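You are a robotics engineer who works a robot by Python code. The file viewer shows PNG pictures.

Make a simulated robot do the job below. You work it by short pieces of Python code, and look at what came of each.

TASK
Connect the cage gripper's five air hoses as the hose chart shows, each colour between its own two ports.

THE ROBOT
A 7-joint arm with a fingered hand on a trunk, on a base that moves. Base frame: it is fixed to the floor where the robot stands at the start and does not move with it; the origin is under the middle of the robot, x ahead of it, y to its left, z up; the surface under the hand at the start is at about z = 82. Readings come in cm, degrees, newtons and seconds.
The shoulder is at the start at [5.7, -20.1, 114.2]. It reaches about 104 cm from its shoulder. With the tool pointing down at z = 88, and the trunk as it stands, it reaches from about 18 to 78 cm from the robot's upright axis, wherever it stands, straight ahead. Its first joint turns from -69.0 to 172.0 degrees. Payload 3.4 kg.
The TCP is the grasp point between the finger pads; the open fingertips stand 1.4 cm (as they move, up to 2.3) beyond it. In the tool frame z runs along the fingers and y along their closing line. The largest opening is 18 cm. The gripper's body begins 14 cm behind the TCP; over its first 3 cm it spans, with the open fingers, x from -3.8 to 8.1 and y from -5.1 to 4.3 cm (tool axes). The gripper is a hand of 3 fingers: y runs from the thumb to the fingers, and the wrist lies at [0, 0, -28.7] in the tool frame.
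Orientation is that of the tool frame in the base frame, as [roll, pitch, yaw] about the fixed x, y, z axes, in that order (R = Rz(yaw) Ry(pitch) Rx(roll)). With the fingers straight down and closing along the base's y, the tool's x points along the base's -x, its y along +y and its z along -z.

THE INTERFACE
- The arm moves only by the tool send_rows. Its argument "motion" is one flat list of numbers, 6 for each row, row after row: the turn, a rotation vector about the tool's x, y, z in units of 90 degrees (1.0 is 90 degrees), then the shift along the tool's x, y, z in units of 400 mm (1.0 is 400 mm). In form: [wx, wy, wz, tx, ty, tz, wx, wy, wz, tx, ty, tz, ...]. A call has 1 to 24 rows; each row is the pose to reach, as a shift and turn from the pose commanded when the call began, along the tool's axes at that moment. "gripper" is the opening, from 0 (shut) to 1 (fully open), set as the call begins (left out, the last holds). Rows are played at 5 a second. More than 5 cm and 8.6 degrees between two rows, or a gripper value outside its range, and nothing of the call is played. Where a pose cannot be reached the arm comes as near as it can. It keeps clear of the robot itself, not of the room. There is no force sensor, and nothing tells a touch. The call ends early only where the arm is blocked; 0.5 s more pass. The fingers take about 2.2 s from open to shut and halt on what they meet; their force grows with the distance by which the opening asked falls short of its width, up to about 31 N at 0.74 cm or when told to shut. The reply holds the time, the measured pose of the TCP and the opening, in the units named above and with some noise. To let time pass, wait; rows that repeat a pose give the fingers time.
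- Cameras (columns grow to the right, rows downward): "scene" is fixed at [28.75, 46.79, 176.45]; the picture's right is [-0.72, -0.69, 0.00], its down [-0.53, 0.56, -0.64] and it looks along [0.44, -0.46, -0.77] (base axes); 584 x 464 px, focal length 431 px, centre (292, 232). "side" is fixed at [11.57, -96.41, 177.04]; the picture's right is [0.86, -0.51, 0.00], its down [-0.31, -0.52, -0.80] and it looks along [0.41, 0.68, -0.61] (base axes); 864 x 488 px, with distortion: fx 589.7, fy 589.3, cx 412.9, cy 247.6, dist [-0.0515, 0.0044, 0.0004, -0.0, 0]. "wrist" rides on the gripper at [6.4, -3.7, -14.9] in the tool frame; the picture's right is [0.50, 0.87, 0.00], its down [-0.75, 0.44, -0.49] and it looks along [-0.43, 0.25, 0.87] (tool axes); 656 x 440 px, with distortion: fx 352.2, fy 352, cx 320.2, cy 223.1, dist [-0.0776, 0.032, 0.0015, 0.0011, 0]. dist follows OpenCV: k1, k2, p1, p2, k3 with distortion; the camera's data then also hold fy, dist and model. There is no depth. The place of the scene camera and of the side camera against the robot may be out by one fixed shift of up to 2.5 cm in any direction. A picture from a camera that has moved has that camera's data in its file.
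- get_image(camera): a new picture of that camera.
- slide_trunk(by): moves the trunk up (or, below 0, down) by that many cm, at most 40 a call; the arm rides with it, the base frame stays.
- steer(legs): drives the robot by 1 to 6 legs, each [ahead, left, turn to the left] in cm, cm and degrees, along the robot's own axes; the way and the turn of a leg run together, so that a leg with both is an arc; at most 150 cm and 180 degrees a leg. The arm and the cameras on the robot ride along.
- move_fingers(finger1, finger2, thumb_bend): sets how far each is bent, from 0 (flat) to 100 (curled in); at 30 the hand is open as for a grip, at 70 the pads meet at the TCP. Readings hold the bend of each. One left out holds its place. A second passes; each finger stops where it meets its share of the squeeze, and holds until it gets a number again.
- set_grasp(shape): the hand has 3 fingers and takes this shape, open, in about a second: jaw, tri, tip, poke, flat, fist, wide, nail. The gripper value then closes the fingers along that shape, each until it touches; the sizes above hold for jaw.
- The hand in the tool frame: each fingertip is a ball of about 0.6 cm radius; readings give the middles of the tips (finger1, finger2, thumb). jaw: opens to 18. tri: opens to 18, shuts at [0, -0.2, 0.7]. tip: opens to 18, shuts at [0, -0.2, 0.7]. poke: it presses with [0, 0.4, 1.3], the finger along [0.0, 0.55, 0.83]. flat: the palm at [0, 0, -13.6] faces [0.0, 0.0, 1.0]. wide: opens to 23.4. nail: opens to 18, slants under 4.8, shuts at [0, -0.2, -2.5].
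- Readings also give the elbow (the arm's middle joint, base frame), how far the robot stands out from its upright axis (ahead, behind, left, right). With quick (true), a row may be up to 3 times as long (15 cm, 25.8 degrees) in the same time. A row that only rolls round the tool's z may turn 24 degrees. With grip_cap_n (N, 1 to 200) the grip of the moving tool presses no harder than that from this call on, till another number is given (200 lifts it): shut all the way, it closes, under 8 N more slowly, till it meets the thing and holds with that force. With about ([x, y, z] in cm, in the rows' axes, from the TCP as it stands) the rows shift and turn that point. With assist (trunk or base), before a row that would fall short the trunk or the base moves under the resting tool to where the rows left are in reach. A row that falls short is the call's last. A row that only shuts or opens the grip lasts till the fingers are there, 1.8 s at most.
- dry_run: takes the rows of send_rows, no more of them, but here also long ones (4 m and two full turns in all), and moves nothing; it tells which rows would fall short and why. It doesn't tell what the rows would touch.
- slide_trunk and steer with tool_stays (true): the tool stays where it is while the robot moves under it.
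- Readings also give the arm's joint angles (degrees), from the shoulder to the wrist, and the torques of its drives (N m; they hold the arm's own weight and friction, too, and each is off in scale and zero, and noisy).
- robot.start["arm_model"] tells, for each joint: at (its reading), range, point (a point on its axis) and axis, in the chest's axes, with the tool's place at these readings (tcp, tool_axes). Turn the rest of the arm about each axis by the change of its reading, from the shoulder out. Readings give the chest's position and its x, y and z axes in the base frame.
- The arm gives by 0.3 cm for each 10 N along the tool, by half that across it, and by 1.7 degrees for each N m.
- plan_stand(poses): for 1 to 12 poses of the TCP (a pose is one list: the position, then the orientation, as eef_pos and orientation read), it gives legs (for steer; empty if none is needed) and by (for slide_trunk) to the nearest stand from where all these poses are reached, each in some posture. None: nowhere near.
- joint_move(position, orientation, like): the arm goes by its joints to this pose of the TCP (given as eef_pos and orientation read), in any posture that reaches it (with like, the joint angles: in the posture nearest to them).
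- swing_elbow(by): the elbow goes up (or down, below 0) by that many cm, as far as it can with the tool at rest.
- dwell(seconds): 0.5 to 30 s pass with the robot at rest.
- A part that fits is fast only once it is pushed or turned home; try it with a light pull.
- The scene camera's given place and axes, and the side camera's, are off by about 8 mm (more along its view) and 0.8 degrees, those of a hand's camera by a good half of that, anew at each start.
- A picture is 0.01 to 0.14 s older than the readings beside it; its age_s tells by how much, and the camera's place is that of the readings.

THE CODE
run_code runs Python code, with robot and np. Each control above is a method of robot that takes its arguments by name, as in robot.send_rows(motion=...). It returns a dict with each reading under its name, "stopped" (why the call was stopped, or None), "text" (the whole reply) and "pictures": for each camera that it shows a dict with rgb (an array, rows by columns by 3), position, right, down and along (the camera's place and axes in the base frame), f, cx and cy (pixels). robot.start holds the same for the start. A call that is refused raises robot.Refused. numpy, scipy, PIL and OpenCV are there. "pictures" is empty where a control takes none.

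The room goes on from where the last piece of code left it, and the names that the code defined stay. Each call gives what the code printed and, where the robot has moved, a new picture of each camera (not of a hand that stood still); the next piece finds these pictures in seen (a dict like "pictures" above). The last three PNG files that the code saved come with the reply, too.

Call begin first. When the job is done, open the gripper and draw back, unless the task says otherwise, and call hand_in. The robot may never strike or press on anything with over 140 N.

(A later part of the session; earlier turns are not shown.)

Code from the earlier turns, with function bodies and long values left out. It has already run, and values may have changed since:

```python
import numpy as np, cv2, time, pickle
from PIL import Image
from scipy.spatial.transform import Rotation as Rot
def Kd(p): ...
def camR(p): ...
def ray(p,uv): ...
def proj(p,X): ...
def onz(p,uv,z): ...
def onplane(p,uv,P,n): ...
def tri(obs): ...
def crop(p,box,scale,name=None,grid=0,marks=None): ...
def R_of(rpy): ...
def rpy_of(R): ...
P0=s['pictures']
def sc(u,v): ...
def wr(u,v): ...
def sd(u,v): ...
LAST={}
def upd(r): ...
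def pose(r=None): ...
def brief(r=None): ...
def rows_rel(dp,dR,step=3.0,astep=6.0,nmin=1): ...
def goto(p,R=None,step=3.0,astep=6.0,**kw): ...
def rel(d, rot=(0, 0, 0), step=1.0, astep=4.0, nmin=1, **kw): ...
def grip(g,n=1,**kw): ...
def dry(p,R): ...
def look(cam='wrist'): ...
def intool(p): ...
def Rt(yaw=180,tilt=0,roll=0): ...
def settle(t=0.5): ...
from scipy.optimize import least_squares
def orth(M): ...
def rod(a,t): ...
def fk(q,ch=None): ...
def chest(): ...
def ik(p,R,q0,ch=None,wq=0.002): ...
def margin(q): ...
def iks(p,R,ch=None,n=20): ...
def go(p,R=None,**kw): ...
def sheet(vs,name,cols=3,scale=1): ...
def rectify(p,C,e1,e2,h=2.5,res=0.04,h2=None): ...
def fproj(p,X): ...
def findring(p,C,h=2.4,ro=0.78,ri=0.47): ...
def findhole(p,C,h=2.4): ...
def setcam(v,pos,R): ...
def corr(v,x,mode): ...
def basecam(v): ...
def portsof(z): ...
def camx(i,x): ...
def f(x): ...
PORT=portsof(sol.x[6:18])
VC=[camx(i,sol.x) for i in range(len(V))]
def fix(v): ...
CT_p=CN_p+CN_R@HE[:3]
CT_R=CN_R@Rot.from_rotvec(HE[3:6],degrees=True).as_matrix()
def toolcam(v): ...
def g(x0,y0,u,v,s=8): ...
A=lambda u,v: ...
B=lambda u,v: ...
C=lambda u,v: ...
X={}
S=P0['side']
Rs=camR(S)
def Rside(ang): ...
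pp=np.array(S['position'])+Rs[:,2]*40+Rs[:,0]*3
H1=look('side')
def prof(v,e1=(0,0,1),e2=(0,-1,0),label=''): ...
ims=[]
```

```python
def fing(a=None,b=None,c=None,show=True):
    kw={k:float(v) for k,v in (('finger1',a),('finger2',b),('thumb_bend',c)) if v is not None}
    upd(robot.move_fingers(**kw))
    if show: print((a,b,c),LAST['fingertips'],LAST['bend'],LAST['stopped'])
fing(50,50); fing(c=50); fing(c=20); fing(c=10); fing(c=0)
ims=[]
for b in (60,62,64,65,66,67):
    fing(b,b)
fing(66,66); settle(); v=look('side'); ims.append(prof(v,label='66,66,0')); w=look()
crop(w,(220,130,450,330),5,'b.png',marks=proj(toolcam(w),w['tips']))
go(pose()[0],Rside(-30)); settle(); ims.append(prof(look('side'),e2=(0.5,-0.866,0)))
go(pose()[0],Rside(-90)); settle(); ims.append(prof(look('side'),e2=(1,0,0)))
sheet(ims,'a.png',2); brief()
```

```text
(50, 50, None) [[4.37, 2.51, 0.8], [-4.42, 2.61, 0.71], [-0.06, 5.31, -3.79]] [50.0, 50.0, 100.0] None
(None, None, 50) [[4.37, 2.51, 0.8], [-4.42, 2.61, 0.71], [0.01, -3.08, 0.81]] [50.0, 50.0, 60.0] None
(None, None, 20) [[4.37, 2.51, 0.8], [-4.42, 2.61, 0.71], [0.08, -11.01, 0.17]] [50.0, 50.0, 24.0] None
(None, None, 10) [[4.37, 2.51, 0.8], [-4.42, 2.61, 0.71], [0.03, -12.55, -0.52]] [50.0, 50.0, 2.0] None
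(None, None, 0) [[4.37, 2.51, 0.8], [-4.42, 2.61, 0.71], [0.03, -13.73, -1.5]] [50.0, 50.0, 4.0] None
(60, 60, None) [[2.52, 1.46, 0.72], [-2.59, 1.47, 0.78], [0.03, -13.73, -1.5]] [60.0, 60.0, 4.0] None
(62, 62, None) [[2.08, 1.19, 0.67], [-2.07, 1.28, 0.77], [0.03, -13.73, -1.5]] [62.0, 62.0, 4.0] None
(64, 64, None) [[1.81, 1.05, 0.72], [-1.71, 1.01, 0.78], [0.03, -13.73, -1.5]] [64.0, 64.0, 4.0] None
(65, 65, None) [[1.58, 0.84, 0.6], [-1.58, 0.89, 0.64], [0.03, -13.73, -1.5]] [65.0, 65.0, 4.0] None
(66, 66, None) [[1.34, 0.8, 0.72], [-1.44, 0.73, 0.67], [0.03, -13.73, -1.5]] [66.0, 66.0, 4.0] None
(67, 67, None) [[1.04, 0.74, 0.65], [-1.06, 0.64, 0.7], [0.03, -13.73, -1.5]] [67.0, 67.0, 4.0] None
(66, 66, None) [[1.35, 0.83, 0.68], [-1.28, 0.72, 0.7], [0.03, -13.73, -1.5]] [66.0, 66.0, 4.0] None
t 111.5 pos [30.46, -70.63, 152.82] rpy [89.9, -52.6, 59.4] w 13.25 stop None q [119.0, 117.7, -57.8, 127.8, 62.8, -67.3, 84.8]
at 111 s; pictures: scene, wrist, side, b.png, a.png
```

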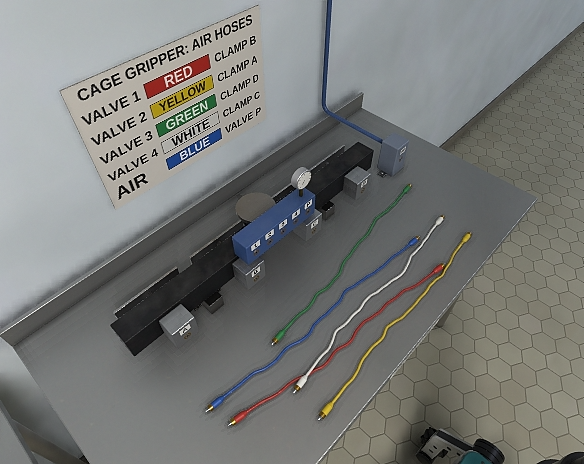

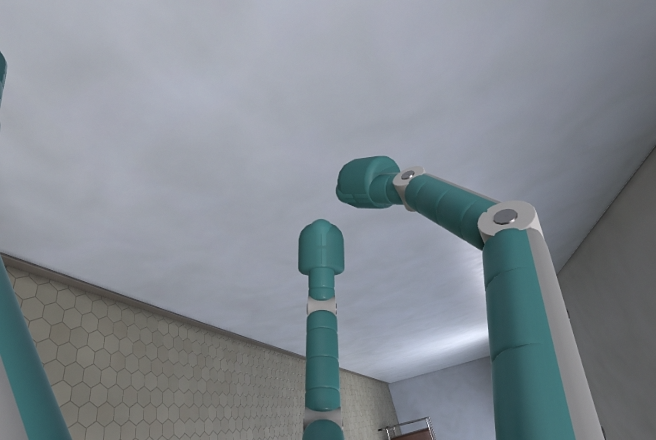

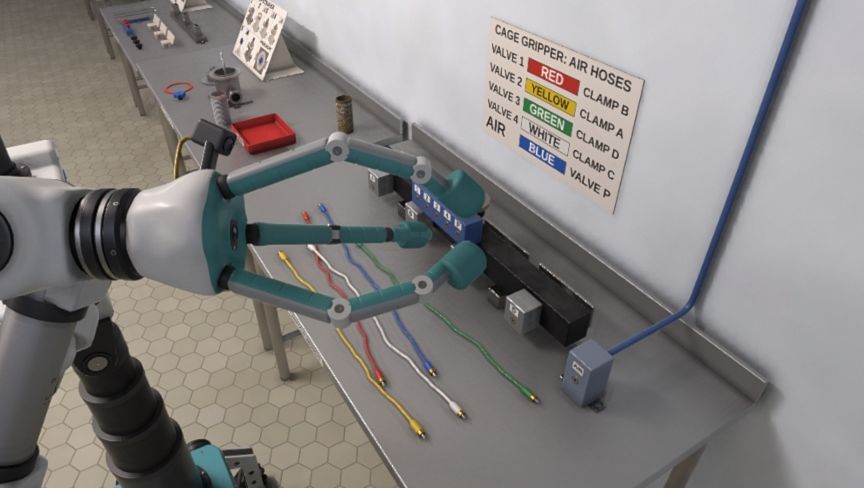

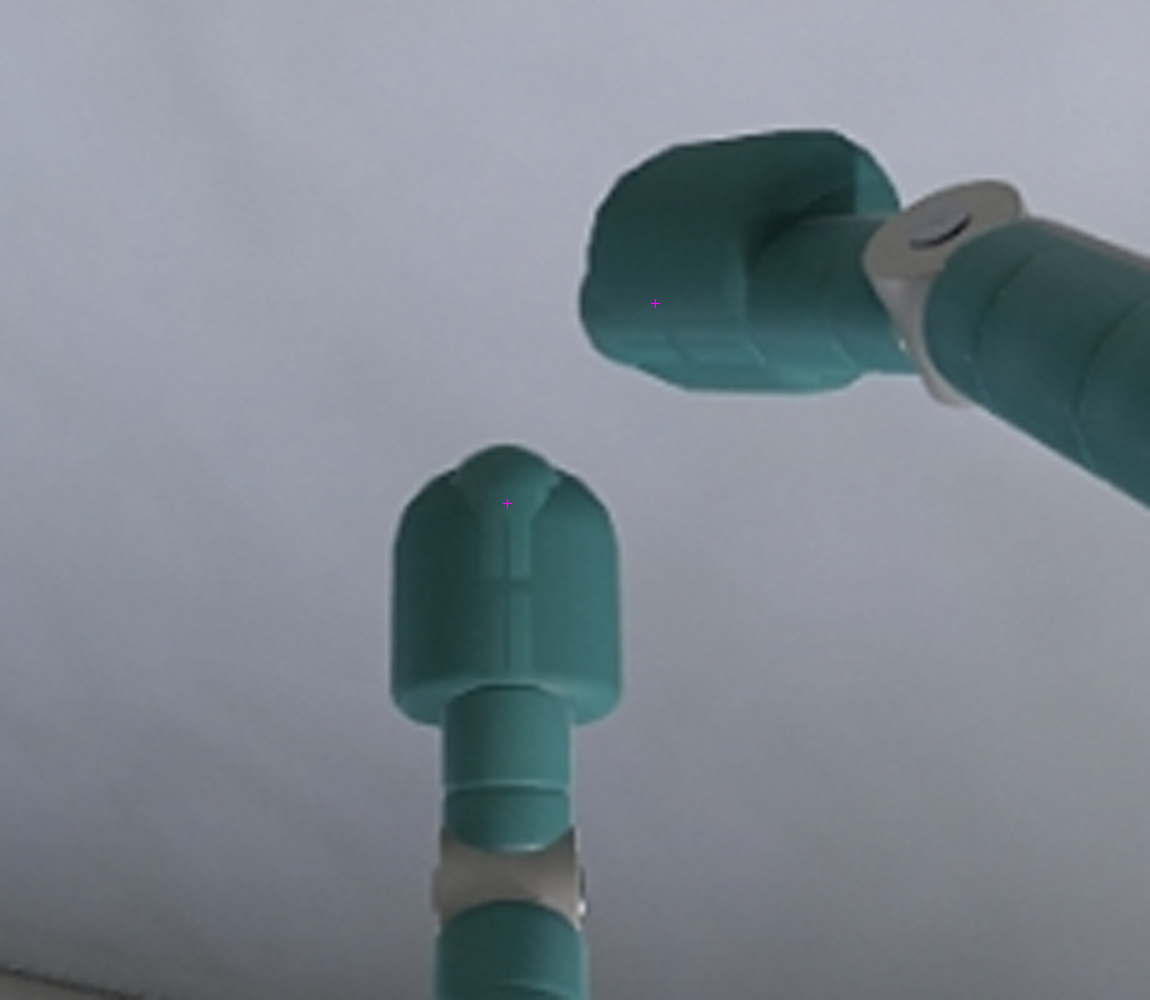

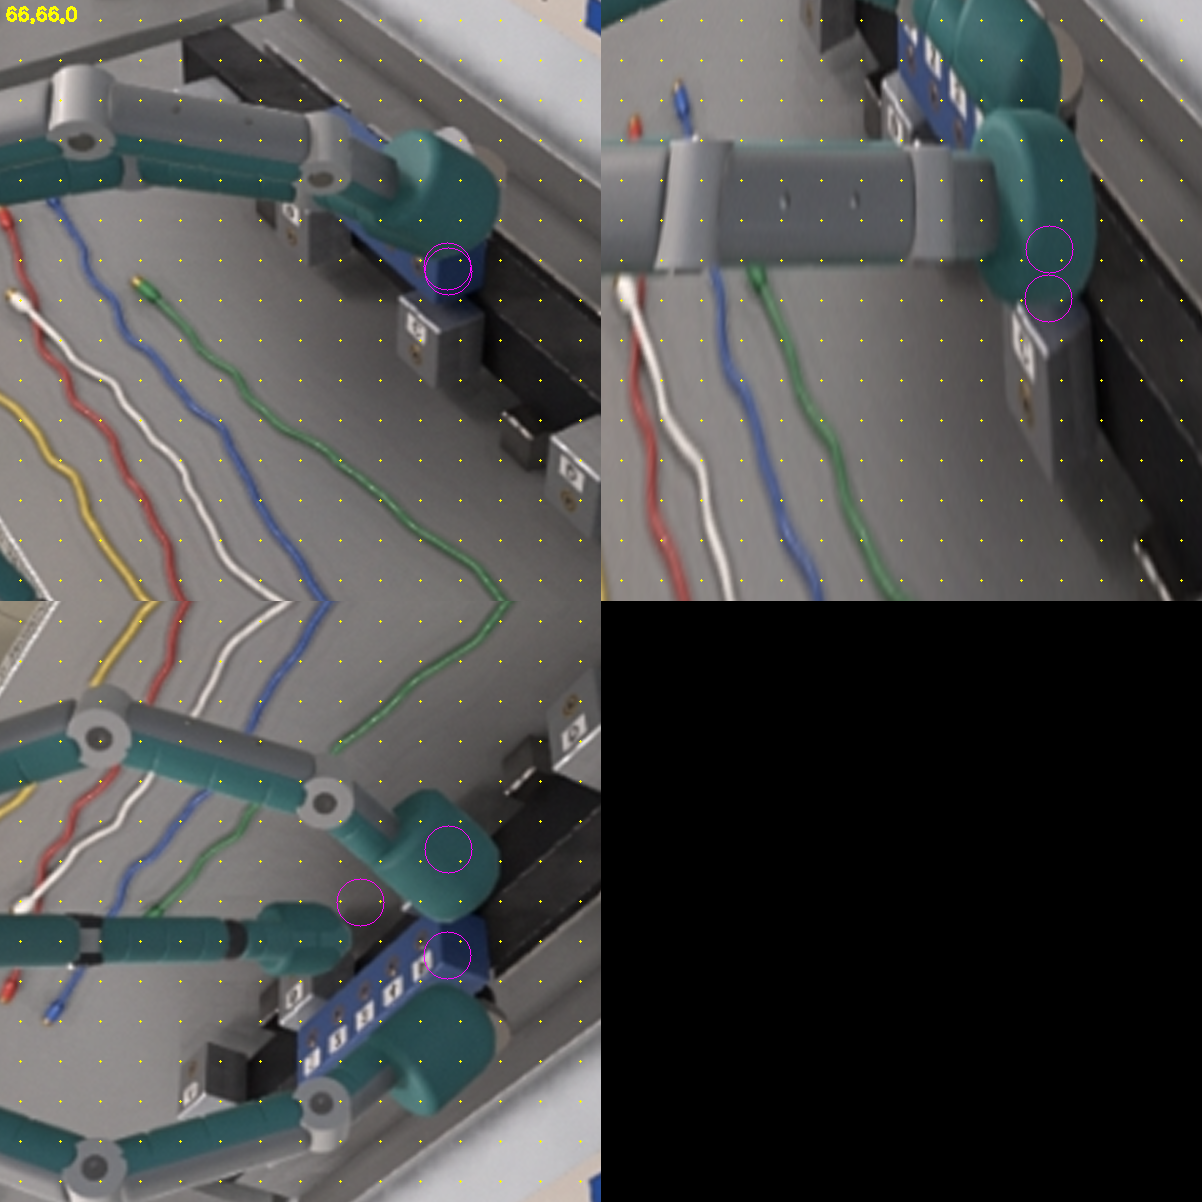

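```python
fing(60,60,30)
go(pose()[0],Rside(0)); go((50,-55,125),Rt(180,60)); go((55,-30,108),Rt(180,10)); brief(); print(LAST['elbow'],LAST['chest position'])
go((50,-15,108),Rt(180,0)); settle(); brief()
for uv in [(432,428),(490,438),(500,450)]: print('base on floor-ish',onz(P0['scene'],uv,10))
for uv in [(283,378),(272,305)]: print('leg',onz(P0['side'],uv,0))
print(onz(P0['wrist'],(425,55),10),onz(P0['wrist'],(350,15),10))
for uv in [(215,0),(570,240)]: print('edge',onz(P0['wrist'],uv,82.2))
```

```text
(60, 60, 30) [[2.53, 1.48, 0.71], [-2.53, 1.46, 0.74], [-0.02, -9.69, 0.67]] [60.0, 60.0, 30.0] None
t 122.8 pos [55.01, -29.91, 108.15] rpy [179.9, 10.0, 179.9] w 9.94 stop None q [85.2, 61.5, -65.1, 119.5, 87.9, -102.8, -34.0]
[23.93, -52.47, 124.51] [1.29, -0.61, 125.36]
t 125.2 pos [50.05, -15.1, 107.76] rpy [179.8, 0.1, -180.0] w 9.94 stop None q [96.7, 46.2, -77.5, 120.4, 101.1, -102.0, -14.3]
base on floor-ish [ 22.815 -20.688  10.   ]
base on floor-ish [  5.942 -32.174  10.   ]
base on floor-ish [  1.496 -30.977  10.   ]
leg [45.39 57.86  0.  ]
leg [56.24  99.499  0.   ]
[21.782  7.499 10.   ] [ 24.326 -19.865  10.   ]
edge [ 36.098 -39.602  82.2  ]
edge [38.601 30.401 82.2  ]
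at 125 s; pictures: scene, wrist, side
```

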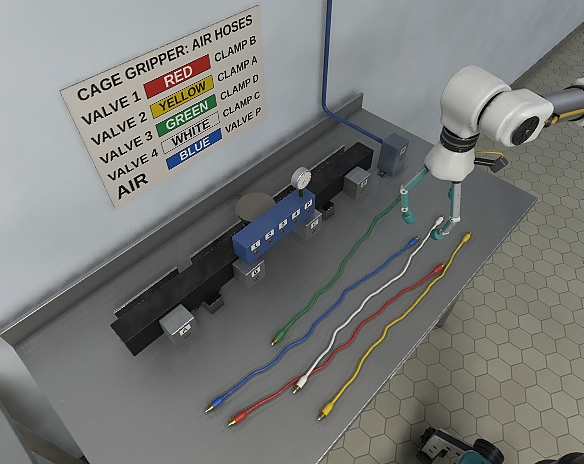

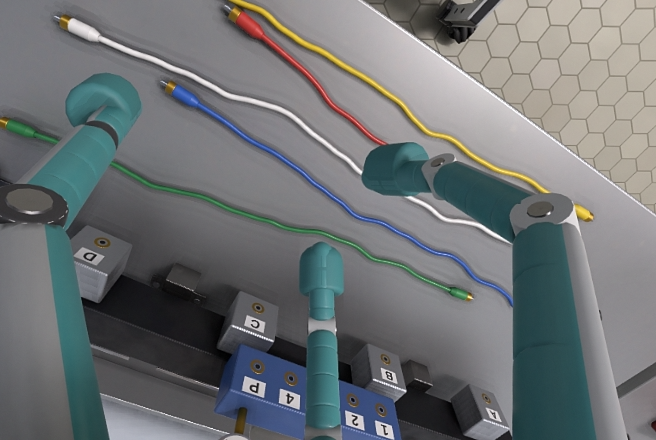

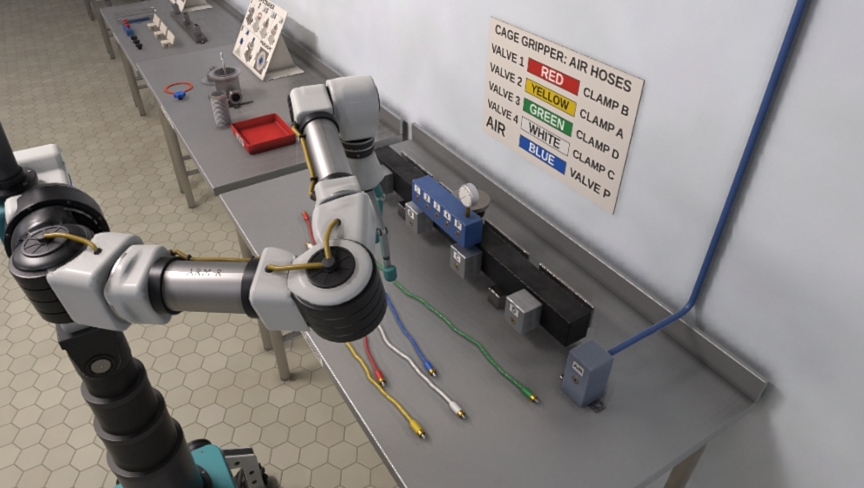

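```python
r=upd(robot.steer(legs=[[10,14,0]])); print(r['text'])
def portobs(v,P=None,thr=0.68):
    P=P or PORT; out=[]
    for k in P:
        uv,sc_,im=findhole(v,P[k])
        if uv is not None and sc_>thr: out.append((k,uv,sc_))
    return out
fing(30,30,30,False)
LV=[]
for p,R in [((60,-5,101),Rt(170,30)),((60,8,101),Rt(150,25))]:
    go(p,R); settle(); v=fix(look()); LV.append(v)
    for k,uv,sc_ in portobs(v): print(k,round(sc_,2),uv-proj(v,PORT[k]),onplane(v,uv,PORT[k],[1,0,0])-PORT[k])
```

```text
t: 127.5
eef_pos: [59.89, -2.07, 107.77]
orientation: [179.4, 0.0, -180.0]
grip_width: 9.94
shape: fingers
bend: [60.0, 60.0, 30.0]
fingertips: [[2.53, 1.48, 0.71], [-2.51, 1.55, 0.73], [-0.02, -9.69, 0.67]]
joint angles: [96.6, 46.4, -77.5, 120.5, 101.1, -102.0, -14.5]
joint torques: [19.35, -2.73, 8.74, -0.89, -0.77, 0.03, -0.14]
elbow: [41.3, -32.12, 128.84]
trunk travel left (down, up): [-36.2, 18.0]
robot x, y, heading: [10.09, 14.13, -0.0]
stands out: [56.9, 27.7, 26.4, 54.8]
chest position: [11.3, 12.42, 125.58]
chest axes: [[0.9995, -0.0003, -0.0327], [0.0007, 0.9999, 0.0118], [0.0327, -0.0118, 0.9994]]
NOT REACHED (60, -5, 101) would fall short: row 1 (row 1: joint 4 at its end (1 is at the shoulder); short by 1.6 cm and 6.0 degrees; another posture of the arm reaches the last pose; with assist the robot looks for a place from which the rows are in reach)
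A 0.73 [ 0.707 -0.097] [ 0.     0.185 -0.1  ]
B 0.88 [0.787 0.155] [ 0.     0.119 -0.043]
C 0.92 [0.929 0.431] [ 0.     0.11  -0.001]
1 0.88 [0.993 0.39 ] [ 0.     0.123 -0.003]
2 0.89 [1.047 0.203] [ 0.     0.119 -0.033]
3 0.9 [1.226 0.49 ] [ 0.     0.134 -0.004]
4 0.9 [1.168 0.541] [0.    0.123 0.006]
P 0.9 [1.342 0.666] [0.    0.137 0.011]
A 0.94 [ 0.134 -0.567] [ 0.     0.046 -0.08 ]
B 0.95 [ 0.254 -0.45 ] [ 0.     0.03  -0.061]
C 0.97 [ 0.287 -0.299] [ 0.     0.021 -0.041]
1 0.92 [ 0.36  -0.347] [ 0.     0.036 -0.037]
2 0.93 [ 0.248 -0.382] [ 0.     0.022 -0.041]
3 0.94 [ 0.807 -0.615] [ 0.     0.07  -0.066]
4 0.94 [ 0.288 -0.357] [ 0.     0.021 -0.038]
P 0.94 [ 0.396 -0.35 ] [ 0.     0.029 -0.038]
at 133 s; pictures: scene, wrist, side
```

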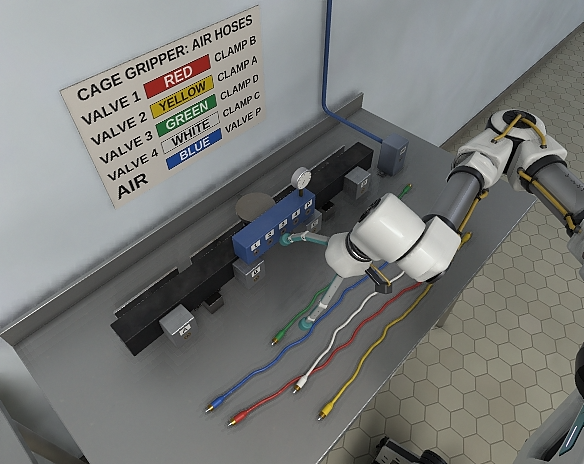

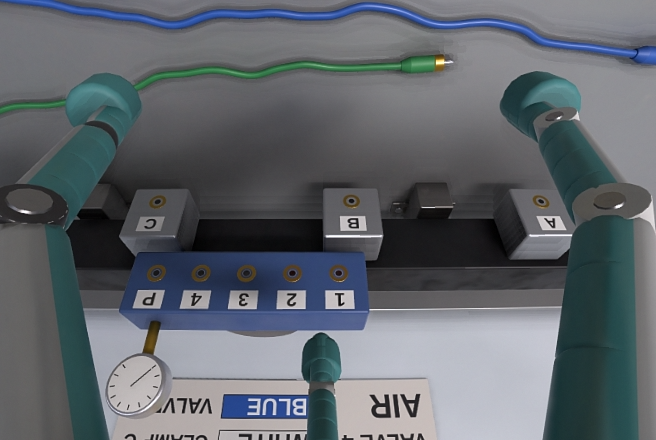

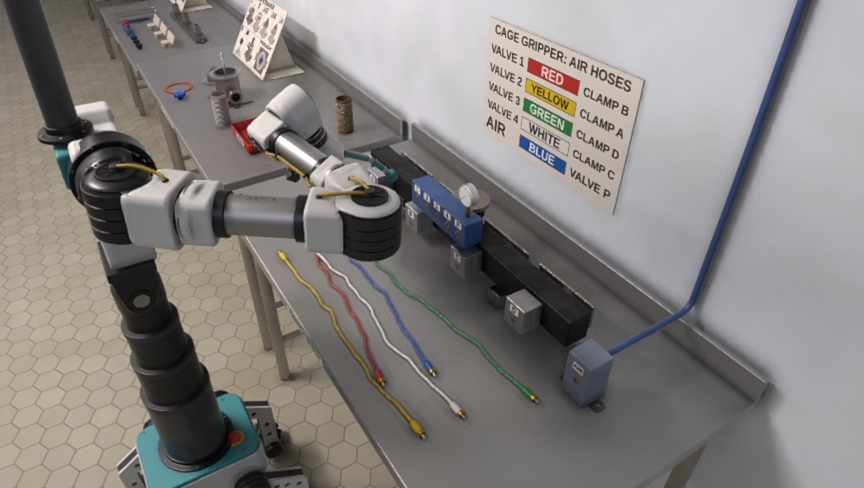

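```python
lib6=r'''
from scipy.ndimage import map_coordinates, gaussian_filter
DIM=dict(rc=0.70,rb=0.69,sc=0.8,sb=2.8,se=3.6,re=0.36,rn=0.27,ln=1.0)
def unit(v): v=np.array(v,float); return v/np.linalg.norm(v)
def dvec(h,p): h,p=np.radians([h,p]); return np.array([np.cos(h)*np.cos(p),np.sin(h)*np.cos(p),np.sin(p)])
def hp(d): return np.degrees([np.arctan2(d[1],d[0]),np.arcsin(d[2]/np.linalg.norm(d))])
def plugpts(cam,c,d,D=None):
    # returns contour points, tangent directions, labels
    D=D or DIM; o=np.array(cam['position']); w=o-c; w=w-d*(w@d); L=np.linalg.norm(w); w/=L; n=np.cross(d,w)
    P=[];T=[];Lb=[]
    def side(s0,s1,r0,r1,m,lb):
        for sg in (1,-1):
            for f in np.linspace(0.12,0.88,m):
                s=s0+(s1-s0)*f; r=r0+(r1-r0)*f; k=(r1-r0)/(s1-s0)
                cs=np.clip((r+k*(-((o-c)@d)-s))/L,-.95,.95); u=cs*w+sg*np.sqrt(1-cs*cs)*n
                P.append(c-s*d+r*u); T.append(-d+k*u); Lb.append(lb)
    def arc(s,r,a0,a1,m,lb):
        for a in np.radians(np.linspace(a0,a1,m)):
            P.append(c-s*d+r*(np.cos(a)*w+np.sin(a)*n)); T.append(-np.sin(a)*w+np.cos(a)*n); Lb.append(lb)
    side(0,D['sc'],D['rc'],D['rc'],4,'collar'); side(D['sc'],D['sb'],D['rb'],D['rb'],10,'body'); side(D['sb'],D['se'],D['rb'],D['re'],4,'cone')
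    arc(D['sc'],D['rc'],-70,70,12,'cb'); arc(0,D['rc'],-75,75,12,'cf')
    side(-D['ln']+D['rn'],-0.35,D['rn'],D['rn'],3,'nip')
    e=c+(D['ln']-D['rn'])*d; vv=unit(o-e); fw=unit(d-vv*(d@vv))
    for a in np.radians(np.linspace(-70,70,6)):
        P.append(e+D['rn']*(np.cos(a)*fw+np.sin(a)*n)); T.append(-np.sin(a)*fw+np.cos(a)*n); Lb.append('nip')
    return np.array(P),np.array(T),np.array(Lb)
def labim(v):
    if '_lab' not in v:
        l=cv2.cvtColor(v['rgb'].astype(np.float32)/255,cv2.COLOR_RGB2Lab); v['_lab']=l
    return v['_lab']
def edges(v,c,d,rng,D=None,wl=0.45):
    P,T,Lb=plugpts(v,c,d,D); uv=fproj(v,P); t=fproj(v,P+T*0.01)-uv; t/=np.linalg.norm(t,axis=1)[:,None]; nn=np.stack([-t[:,1],t[:,0]],1)
    ks=np.arange(-rng-1,rng+1.01,0.25); lab=labim(v); prof=np.zeros((len(P),len(ks),3))
    for tt in (-0.8,0,0.8):
        q=uv[:,None]+nn[:,None]*ks[None,:,None]+t[:,None]*tt
        for ch in range(3): prof[...,ch]+=map_coordinates(lab[...,ch],[q[...,1],q[...,0]],order=1,mode='nearest')/3
    prof[...,0]*=wl
    g=np.linalg.norm(gaussian_filter(prof,(0,2.0,0),order=(0,1,0)),axis=2)*4
    gw=g*np.exp(-0.5*(ks/(rng*0.9))**2); gw[:,:4]=0; gw[:,-4:]=0
    pk=np.zeros_like(g,bool); pk[:,1:-1]=(g[:,1:-1]>=g[:,:-2])&(g[:,1:-1]>=g[:,2:]); gw*=pk
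    j=np.clip(gw.argmax(1),1,len(ks)-2); i=np.arange(len(P)); a,b,cc=g[i,j-1],g[i,j],g[i,j+1]
    off=ks[j]+0.25*np.clip(0.5*(a-cc)/(a-2*b+cc-1e-9),-1,1)
    wt=np.clip(b/6,0,1)*(gw.max(1)>0)
    return uv+nn*off[:,None],nn,wt,Lb
def seg_dist(o,P,A,B):
    ts=np.linspace(0,1,12); S=A+(B-A)*ts[:,None]; u=P-o; L=np.linalg.norm(u,axis=1); u=u/L[:,None]
    pr=(S-o)@u.T; dd=np.linalg.norm((S-o)[:,None]-pr[...,None]*u[None],axis=2); dd[pr>L[None]+0.3]=9
    return dd.min(0)
def occl(v,P):
    t,R=v['tcp']; o=np.array(v['position']); m=np.zeros(len(P),bool)
    for tp in v['tips'][:2]:
        e=unit([tp[0],tp[1],0]); f=lambda dr,dz:t+R@(tp+e*dr+[0,0,dz])
        m|=seg_dist(o,P,f(0,0),f(0.01,0))<0.68
        m|=seg_dist(o,P,f(0.7,0),f(1.4,-1.1))<1.15
        m|=seg_dist(o,P,f(1.0,-1),f(4.3,-8.2))<0.8
    return m
def fitplug(vs,c,d,prior=None,rngs=(6,4,2.5,1.5,1.5),D=None,wl=0.45,skip=()):
    x=np.r_[c,hp(d)]
    for rng in rngs:
        E=[]
        for v in vs:
            e=list(edges(v,x[:3],dvec(*x[3:]),rng,D,wl)); P=plugpts(v,x[:3],dvec(*x[3:]),D)[0]
            if v.get('tips') is not None: e[2]=e[2]*~occl(v,P)
            e[2]=e[2]*np.where(e[3]=='nip',0.5,1)*~np.isin(e[3],skip); E.append(e)
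        def f(x):
            r=[]
            for v,(uv,nn,wt,Lb) in zip(vs,E):
                r.append(((fproj(v,plugpts(v,x[:3],dvec(*x[3:]),D)[0])-uv)*nn).sum(1)*wt/0.35)
            if prior is not None: r.append(np.atleast_1d(prior(x[:3],dvec(*x[3:]))))
            return np.concatenate(r)
        def fr(x):
            r=f(x); n=sum(len(e[0]) for e in E); k=max(1.0,rng/2.0)
            r[:n]=np.sign(r[:n])*k*np.sqrt(np.log1p((r[:n]/k)**2)); return r
        s=least_squares(fr,x,x_scale=[.1,.1,.1,2,2],max_nfev=25); x=s.x
    n=sum(len(e[0]) for e in E); r=f(x)[:n]; wt=np.concatenate([e[2] for e in E])
    info=dict(inl=int(((np.abs(r)<2)&(wt>0.2)).sum()),n=int((wt>0.2).sum()),sd=np.sqrt(np.diag(np.linalg.pinv(s.jac.T@s.jac))),E=E)
    return x[:3],dvec(*x[3:]),info
def overlay(v,c,d,h=55,scale=6,extra=None,info=None,idx=0,D=None,ctr=None):
    u=fproj(v,c-d*1.0 if ctr is None else ctr)[0]; x0=int(np.clip(u[0]-h,0,v['rgb'].shape[1]-2*h)); y0=int(np.clip(u[1]-h,0,v['rgb'].shape[0]-2*h))
    o=crop(v,(x0,y0,x0+2*h,y0+2*h),scale,grid=20)
    f=lambda p:(int(round((p[0]-x0+.5)*scale-.5)),int(round((p[1]-y0+.5)*scale-.5)))
    for p in fproj(v,plugpts(v,c,d,D)[0]): cv2.circle(o,f(p),2,(255,0,255),-1)
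    if extra is not None:
        for p in fproj(v,extra): cv2.circle(o,f(p),1,(0,255,255),-1)
    return o
ZT=82.88
def tableprior(c,d): return np.array([(c[2]-ZT)/0.1,d[2]/0.03])
def Rg(h,tilt=4,roll=0):
    return Rot.from_euler('z',h,degrees=True).as_matrix()@Rot.from_euler('x',roll,degrees=True).as_matrix()@Rot.from_euler('y',-tilt,degrees=True).as_matrix()@R_of([180,0,90])
def guess(v,uvc,uve):
    a=onz(v,uvc,ZT); b=onz(v,uve,ZT); return a,unit(a-b)
'''
open('lib6.py','w').write(lib6); exec(lib6)
v=LV[-1]
c,d=guess(v,(444,63),(402,66)); print(c,hp(d))
c,d,info=fitplug([v],c,d,tableprior); print(c,hp(d),info['inl'],info['n'],info['sd'])
ims=[overlay(v,c,d,40,8)]
cb,db,info=fitplug(VC[14:17],X['cf'],unit(X['cf']-X['end'])); print(cb,hp(db),info['inl'],info['n'],info['sd'])
ims+=[overlay(VC[i],cb,db,40,8) for i in (14,15,16)]
sheet(ims,'a.png',2)
GL=(c,d)
fing(58,58,0); settle(1.0); print(LAST['fingertips'])
go(c-d*3.2+[0,0,9],Rg(hp(d)[0])); settle(); brief(); v=fix(look()); v1=v
c,d,info=fitplug([v],c,d,tableprior); print(c,hp(d),info['inl'],info['n'],info['sd'])
Image.fromarray(overlay(v,c,d,55,8)).save('b.png')
```

```text
[62.857 18.567 82.88 ] [95.459  0.   ]
[62.957 18.404 82.703] [92.809 -2.646] 59 65 [0.05  0.038 0.09  0.833 1.283]
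[ 56.231 -30.298  82.6  ] [-94.577  -1.213] 189 200 [0.01  0.008 0.027 0.272 0.793]
(58, 58, 0) [[3.26, 1.85, 0.77], [-3.39, 1.97, 0.82], [0.01, -13.74, -1.48]] [56.0, 56.0, 0.0] None
[[3.17, 1.82, 0.78], [-3.12, 1.75, 0.7], [0.01, -13.74, -1.48]]
t 138.5 pos [63.1, 15.11, 91.93] rpy [175.9, 0.1, -177.3] w 14.56 stop None q [83.5, 26.3, -88.5, 108.8, 83.1, -86.4, -10.4]
[63.031 18.44  82.647] [93.978 -2.495] 57 66 [0.022 0.033 0.079 0.511 1.297]
at 138 s; pictures: scene, wrist, side, a.png, b.png
```

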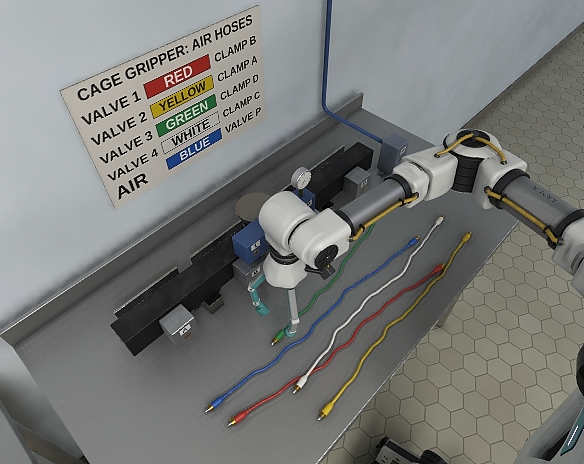

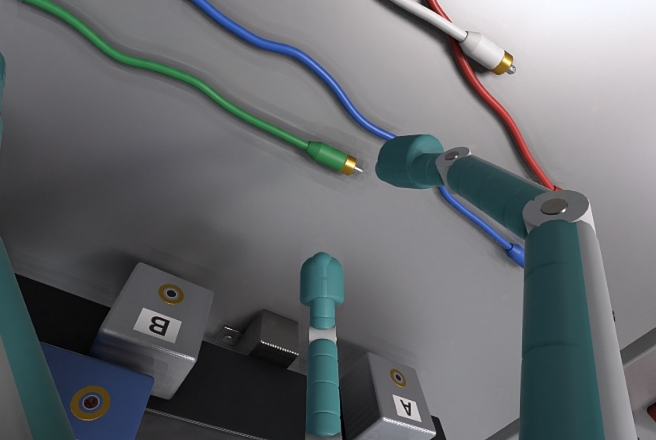

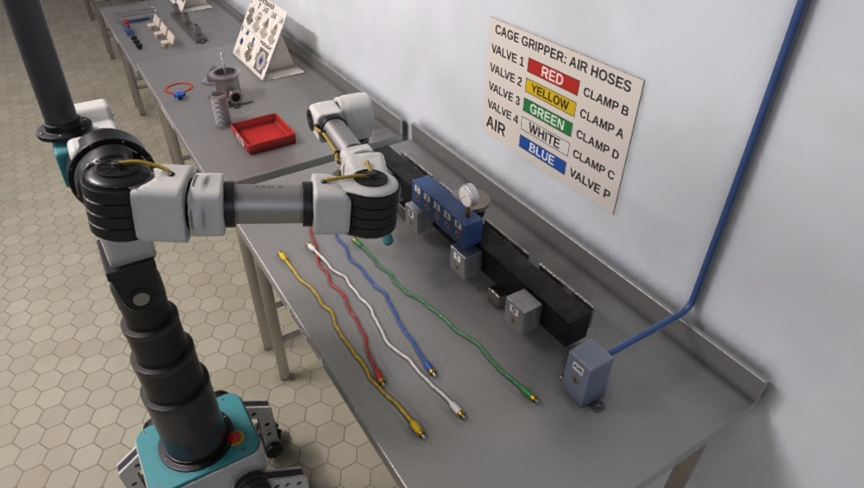

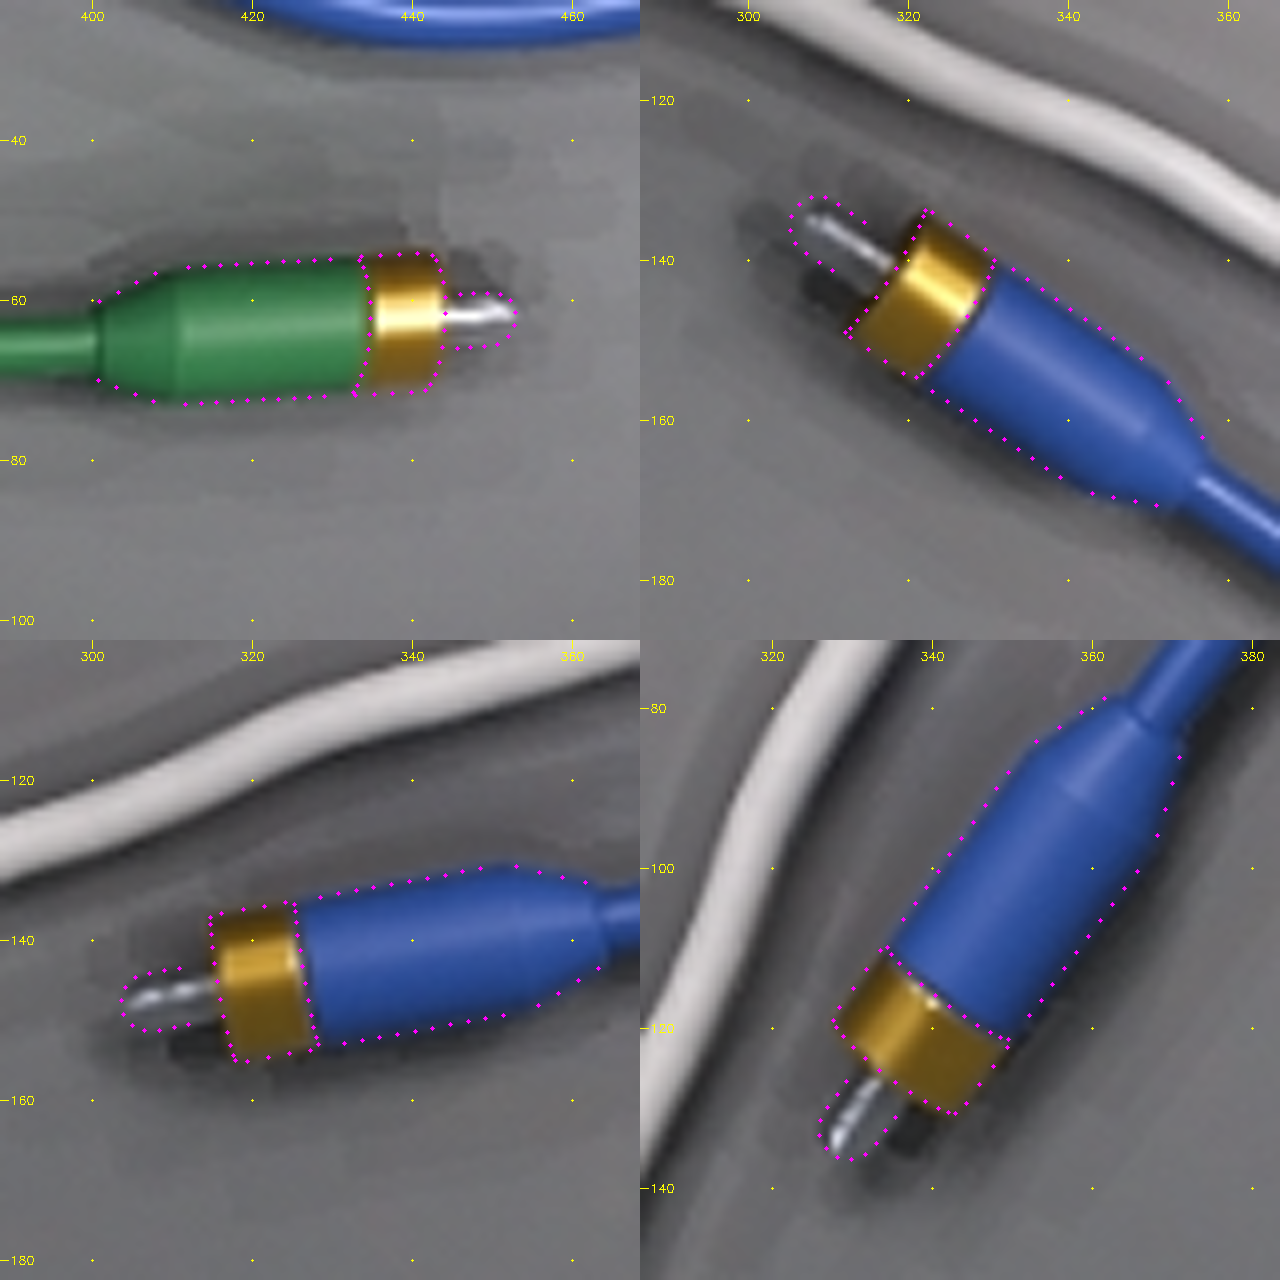

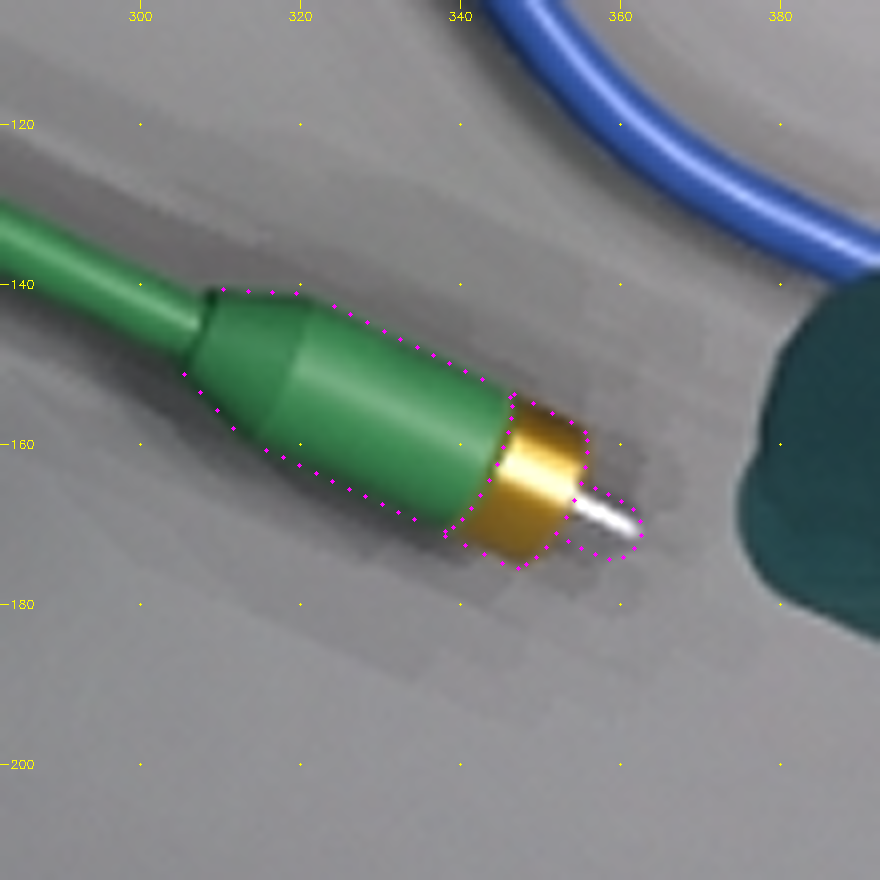

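```python
dk=list(DIM)
def fitdims(sets):
    D=dict(DIM)
    for it in range(3):
        fits=[fitplug(vs,c,d,None,rngs=(2,1.5),D=D) for vs,c,d in sets]
        def f(x):
            DD=dict(D); DD.update(zip(['rc','rb','sc','sb','rn','ln','re'],x[:7])); r=[]
            for j,((vs,_,_),(c,d,info)) in enumerate(zip(sets,fits)):
                y=x[7+5*j:12+5*j]
                for v,(uv,nn,wt,Lb) in zip(vs,info['E']): r.append(((fproj(v,plugpts(v,y[:3],dvec(*y[3:]),DD)[0])-uv)*nn).sum(1)*wt)
            return np.concatenate(r)
        s=least_squares(f,np.r_[[D[k] for k in ['rc','rb','sc','sb','rn','ln','re']],np.concatenate([np.r_[c,hp(d)] for c,d,_ in fits])],loss='cauchy',f_scale=0.35)
        D.update(zip(['rc','rb','sc','sb','rn','ln','re'],s.x[:7])); print(s.x)
    return D
cw,dw=guess(VC[14],(176,48),(228,72))
cw,dw,_=fitplug([VC[14]],cw,dw,tableprior)
Dn=fitdims([(VC[14:17],cb,db),([LV[-1],v1],c,d),(VC[14:17],cw,dw)])
ZT=82.7
def top(v,C,h=12,res=0.03,z=82.3,pts=None):
    im,a,b=rectify(v,[C[0],C[1],z],[0,-1,0],[-1,0,0],h,res); im=np.ascontiguousarray(im)
    st=2 if h<15 else 5
    f=lambda x,y:(int((C[1]-y+h)/res),int((C[0]-x+h)/res))
    xs=range(int(np.ceil((C[0]-h)/st))*st,int(C[0]+h)+1,st); ys=range(int(np.ceil((C[1]-h)/st))*st,int(C[1]+h)+1,st)
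    for x in xs:
        cv2.putText(im,str(x),(2,f(x,0)[1]+4),0,0.4,(255,255,0),1)
        for y in ys: cv2.circle(im,f(x,y),1,(255,255,0),-1)
    for y in ys: cv2.putText(im,str(y),(f(0,y)[0]-8,12),0,0.4,(255,255,0),1)
    if pts is not None:
        for p,r in pts: cv2.circle(im,f(p[0],p[1]),int(r/res),(255,0,255),1)
    return im
fing(63,63); settle()
SG=2.3
def graspose(c,d,z,tilt=4,sg=None):
    h=hp(d)[0]; R=Rg(h,tilt); g=c-d*(SG if sg is None else sg); g[2]=z
    return g-R@np.array([0,0.75,0.72]),R
p,R=graspose(c,d,85.5); go(p,R); settle(); brief(); v=fix(look()); print(LAST['fingertips'])
c,d,info=fitplug([v],c,d,tableprior); print(c,hp(d),info['inl'],info['n'],info['sd'])
Image.fromarray(overlay(v,c,d,70,6)).save('b.png')
Image.fromarray(top(v1,c,10,pts=[(c-d*2.0+s*2.4*np.cross(d,[0,0,1]),1.0) for s in (1,-1)])).save('a.png')
```

```text
[  0.662   0.675   0.789   2.8     0.262   0.893   0.379  56.223 -30.305  82.669 -94.718   0.167  63.081  18.535  82.37   94.262  -2.977  55.355 -41.671
  82.79  -86.137  -1.193]
[  0.66    0.675   0.787   2.797   0.199   0.862   0.38   56.227 -30.308  82.683 -94.589   0.54   63.078  18.537  82.382  94.362  -2.637  55.356 -41.673
  82.804 -86.177  -0.518]
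[  0.66    0.675   0.787   2.797   0.159   0.883   0.38   56.226 -30.308  82.682 -94.603   0.538  63.078  18.537  82.377  94.396  -2.721  55.353 -41.673
  82.808 -86.249  -0.413]
(63, 63, None) [[1.96, 1.11, 0.77], [-1.87, 1.1, 0.76], [0.01, -13.74, -1.48]] [63.0, 63.0, 0.0] None
t 141.3 pos [63.23, 15.43, 86.06] rpy [176.1, -0.4, -176.2] w 13.7 stop None q [78.8, 25.1, -91.5, 105.8, 78.0, -83.0, -12.6]
[[1.96, 1.11, 0.77], [-1.87, 1.1, 0.76], [0.01, -13.74, -1.48]]
[62.972 18.519 82.607] [96.201 -1.523] 48 48 [0.026 0.032 0.062 0.561 1.176]
at 141 s; pictures: scene, wrist, side, b.png, a.png
```

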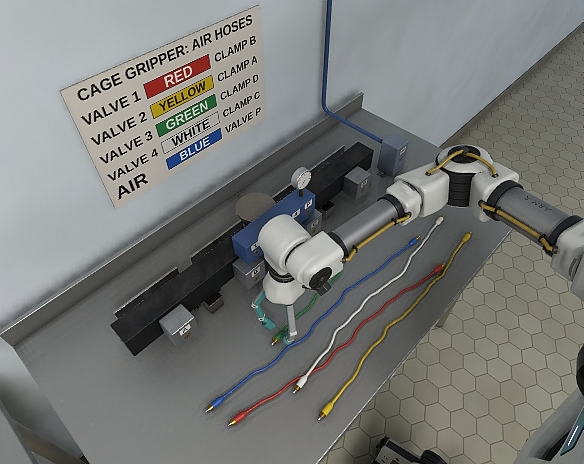

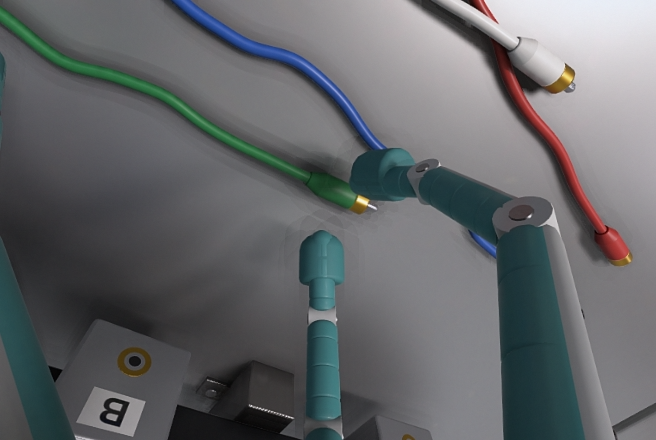

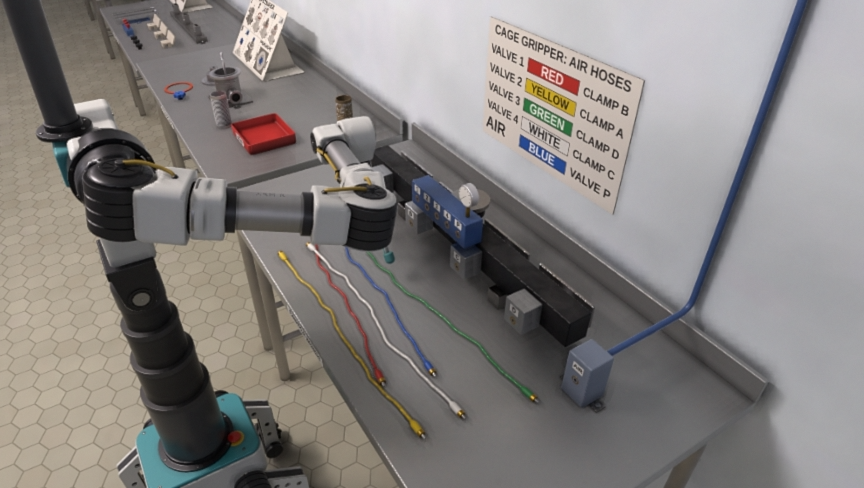

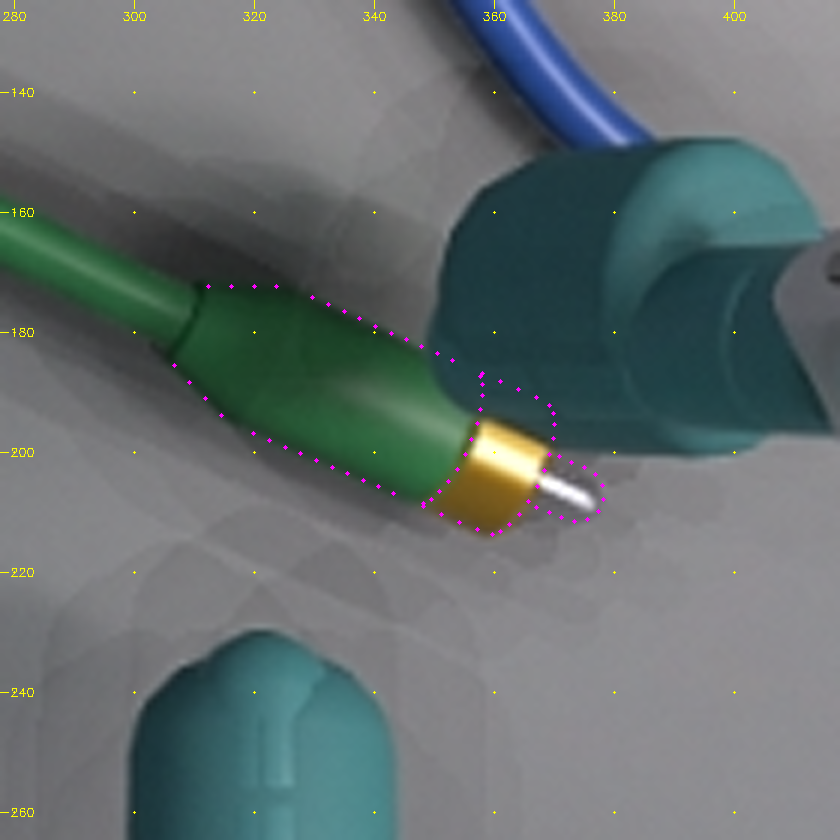

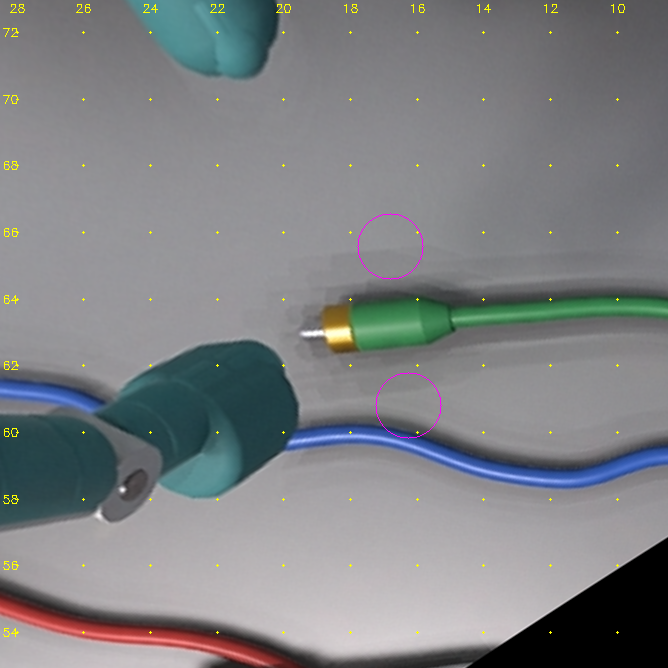

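```python
DIM.update(rc=0.665,rb=0.675,sc=0.79,sb=2.8,re=0.38,rn=0.26,ln=1.0)
def tocam(v,X): return camR(v).T@(np.array(X)-v['position'])
def plug_in_tool(v,c,d):
    M=CT_R@camR(v).T; return CT_p+M@(c-v['position']), M@d
def plug_from_tool(v,ct,dt):
    M=camR(v)@CT_R.T; return v['position']+M@(ct-CT_p), M@dt
def hand(v):
    M=camR(v)@CT_R.T; return v['position']-M@CT_p, M
c,d,info=fitplug([v],c,d,tableprior,skip=('nip',)); print(c,hp(d),plug_in_tool(v,c,d),hand(v)[0])
p,R=graspose(c,d,84.3); t,Rh=hand(v); print(p-t)
rel(p-t); settle()
for i in range(7):
    v=fix(look()); c2,d2,info=fitplug([v],c,d,tableprior,skip=('nip',))
    print(LAST['eef_pos'],np.round(hand(v)[0],2),LAST['joint torques'][:4],LAST['fingertips'][:2],np.round(fproj(v,c2-1.5*d2)[0],1),np.round(c2,2))
    if i==0: tq0=np.array(LAST['joint torques'])
    if np.abs(np.array(LAST['joint torques'])-tq0).max()>5: break
    if i<6: rel([0,0,-0.25]); settle()
```

```text
[62.967 18.496 82.698] [95.614 -1.366] (array([0.028, 2.811, 3.639]), array([0.032, 0.995, 0.092])) [63.219 15.454 86.137]
[ 0.051 -0.041 -1.171]
[63.17, 15.41, 84.95] [63.27 15.4  84.89] [21.39, -0.21, 9.53, 2.12] [[1.96, 1.11, 0.77], [-1.87, 1.1, 0.76]] [345.3 201.8] [62.98 18.53 82.55]
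[63.25, 15.42, 84.73] [63.29 15.48 84.69] [21.49, -0.35, 9.53, 2.05] [[1.96, 1.11, 0.77], [-1.87, 1.1, 0.76]] [346.2 203.4] [62.95 18.6  82.61]
[63.29, 15.3, 84.42] [63.25 15.26 84.4 ] [21.38, -0.15, 9.54, 2.01] [[1.96, 1.11, 0.77], [-1.87, 1.1, 0.76]] [347.9 207.6] [62.96 18.47 82.63]
[63.21, 15.24, 84.14] [63.19 15.22 84.12] [21.69, -0.53, 9.5, 2.09] [[1.96, 1.11, 0.77], [-1.87, 1.1, 0.76]] [348.1 210.6] [62.94 18.44 82.61]
[63.16, 15.25, 83.81] [63.25 15.26 83.85] [21.54, -0.53, 9.49, 2.12] [[1.96, 1.11, 0.77], [-1.87, 1.1, 0.76]] [349.1 212.3] [62.94 18.45 82.62]
[63.28, 15.24, 83.6] [63.31 15.28 83.67] [21.66, -0.5, 9.49, 2.19] [[1.96, 1.11, 0.77], [-1.87, 1.1, 0.76]] [350.1 214.2] [62.99 18.49 82.65]
[63.35, 15.39, 83.52] [63.29 15.38 83.55] [20.85, 0.0, 8.93, 2.07] [[1.86, 1.11, 0.72], [-1.87, 1.1, 0.76]] [349.8 216.8] [63.02 18.56 82.76]
at 149 s; pictures: scene, wrist, side
```

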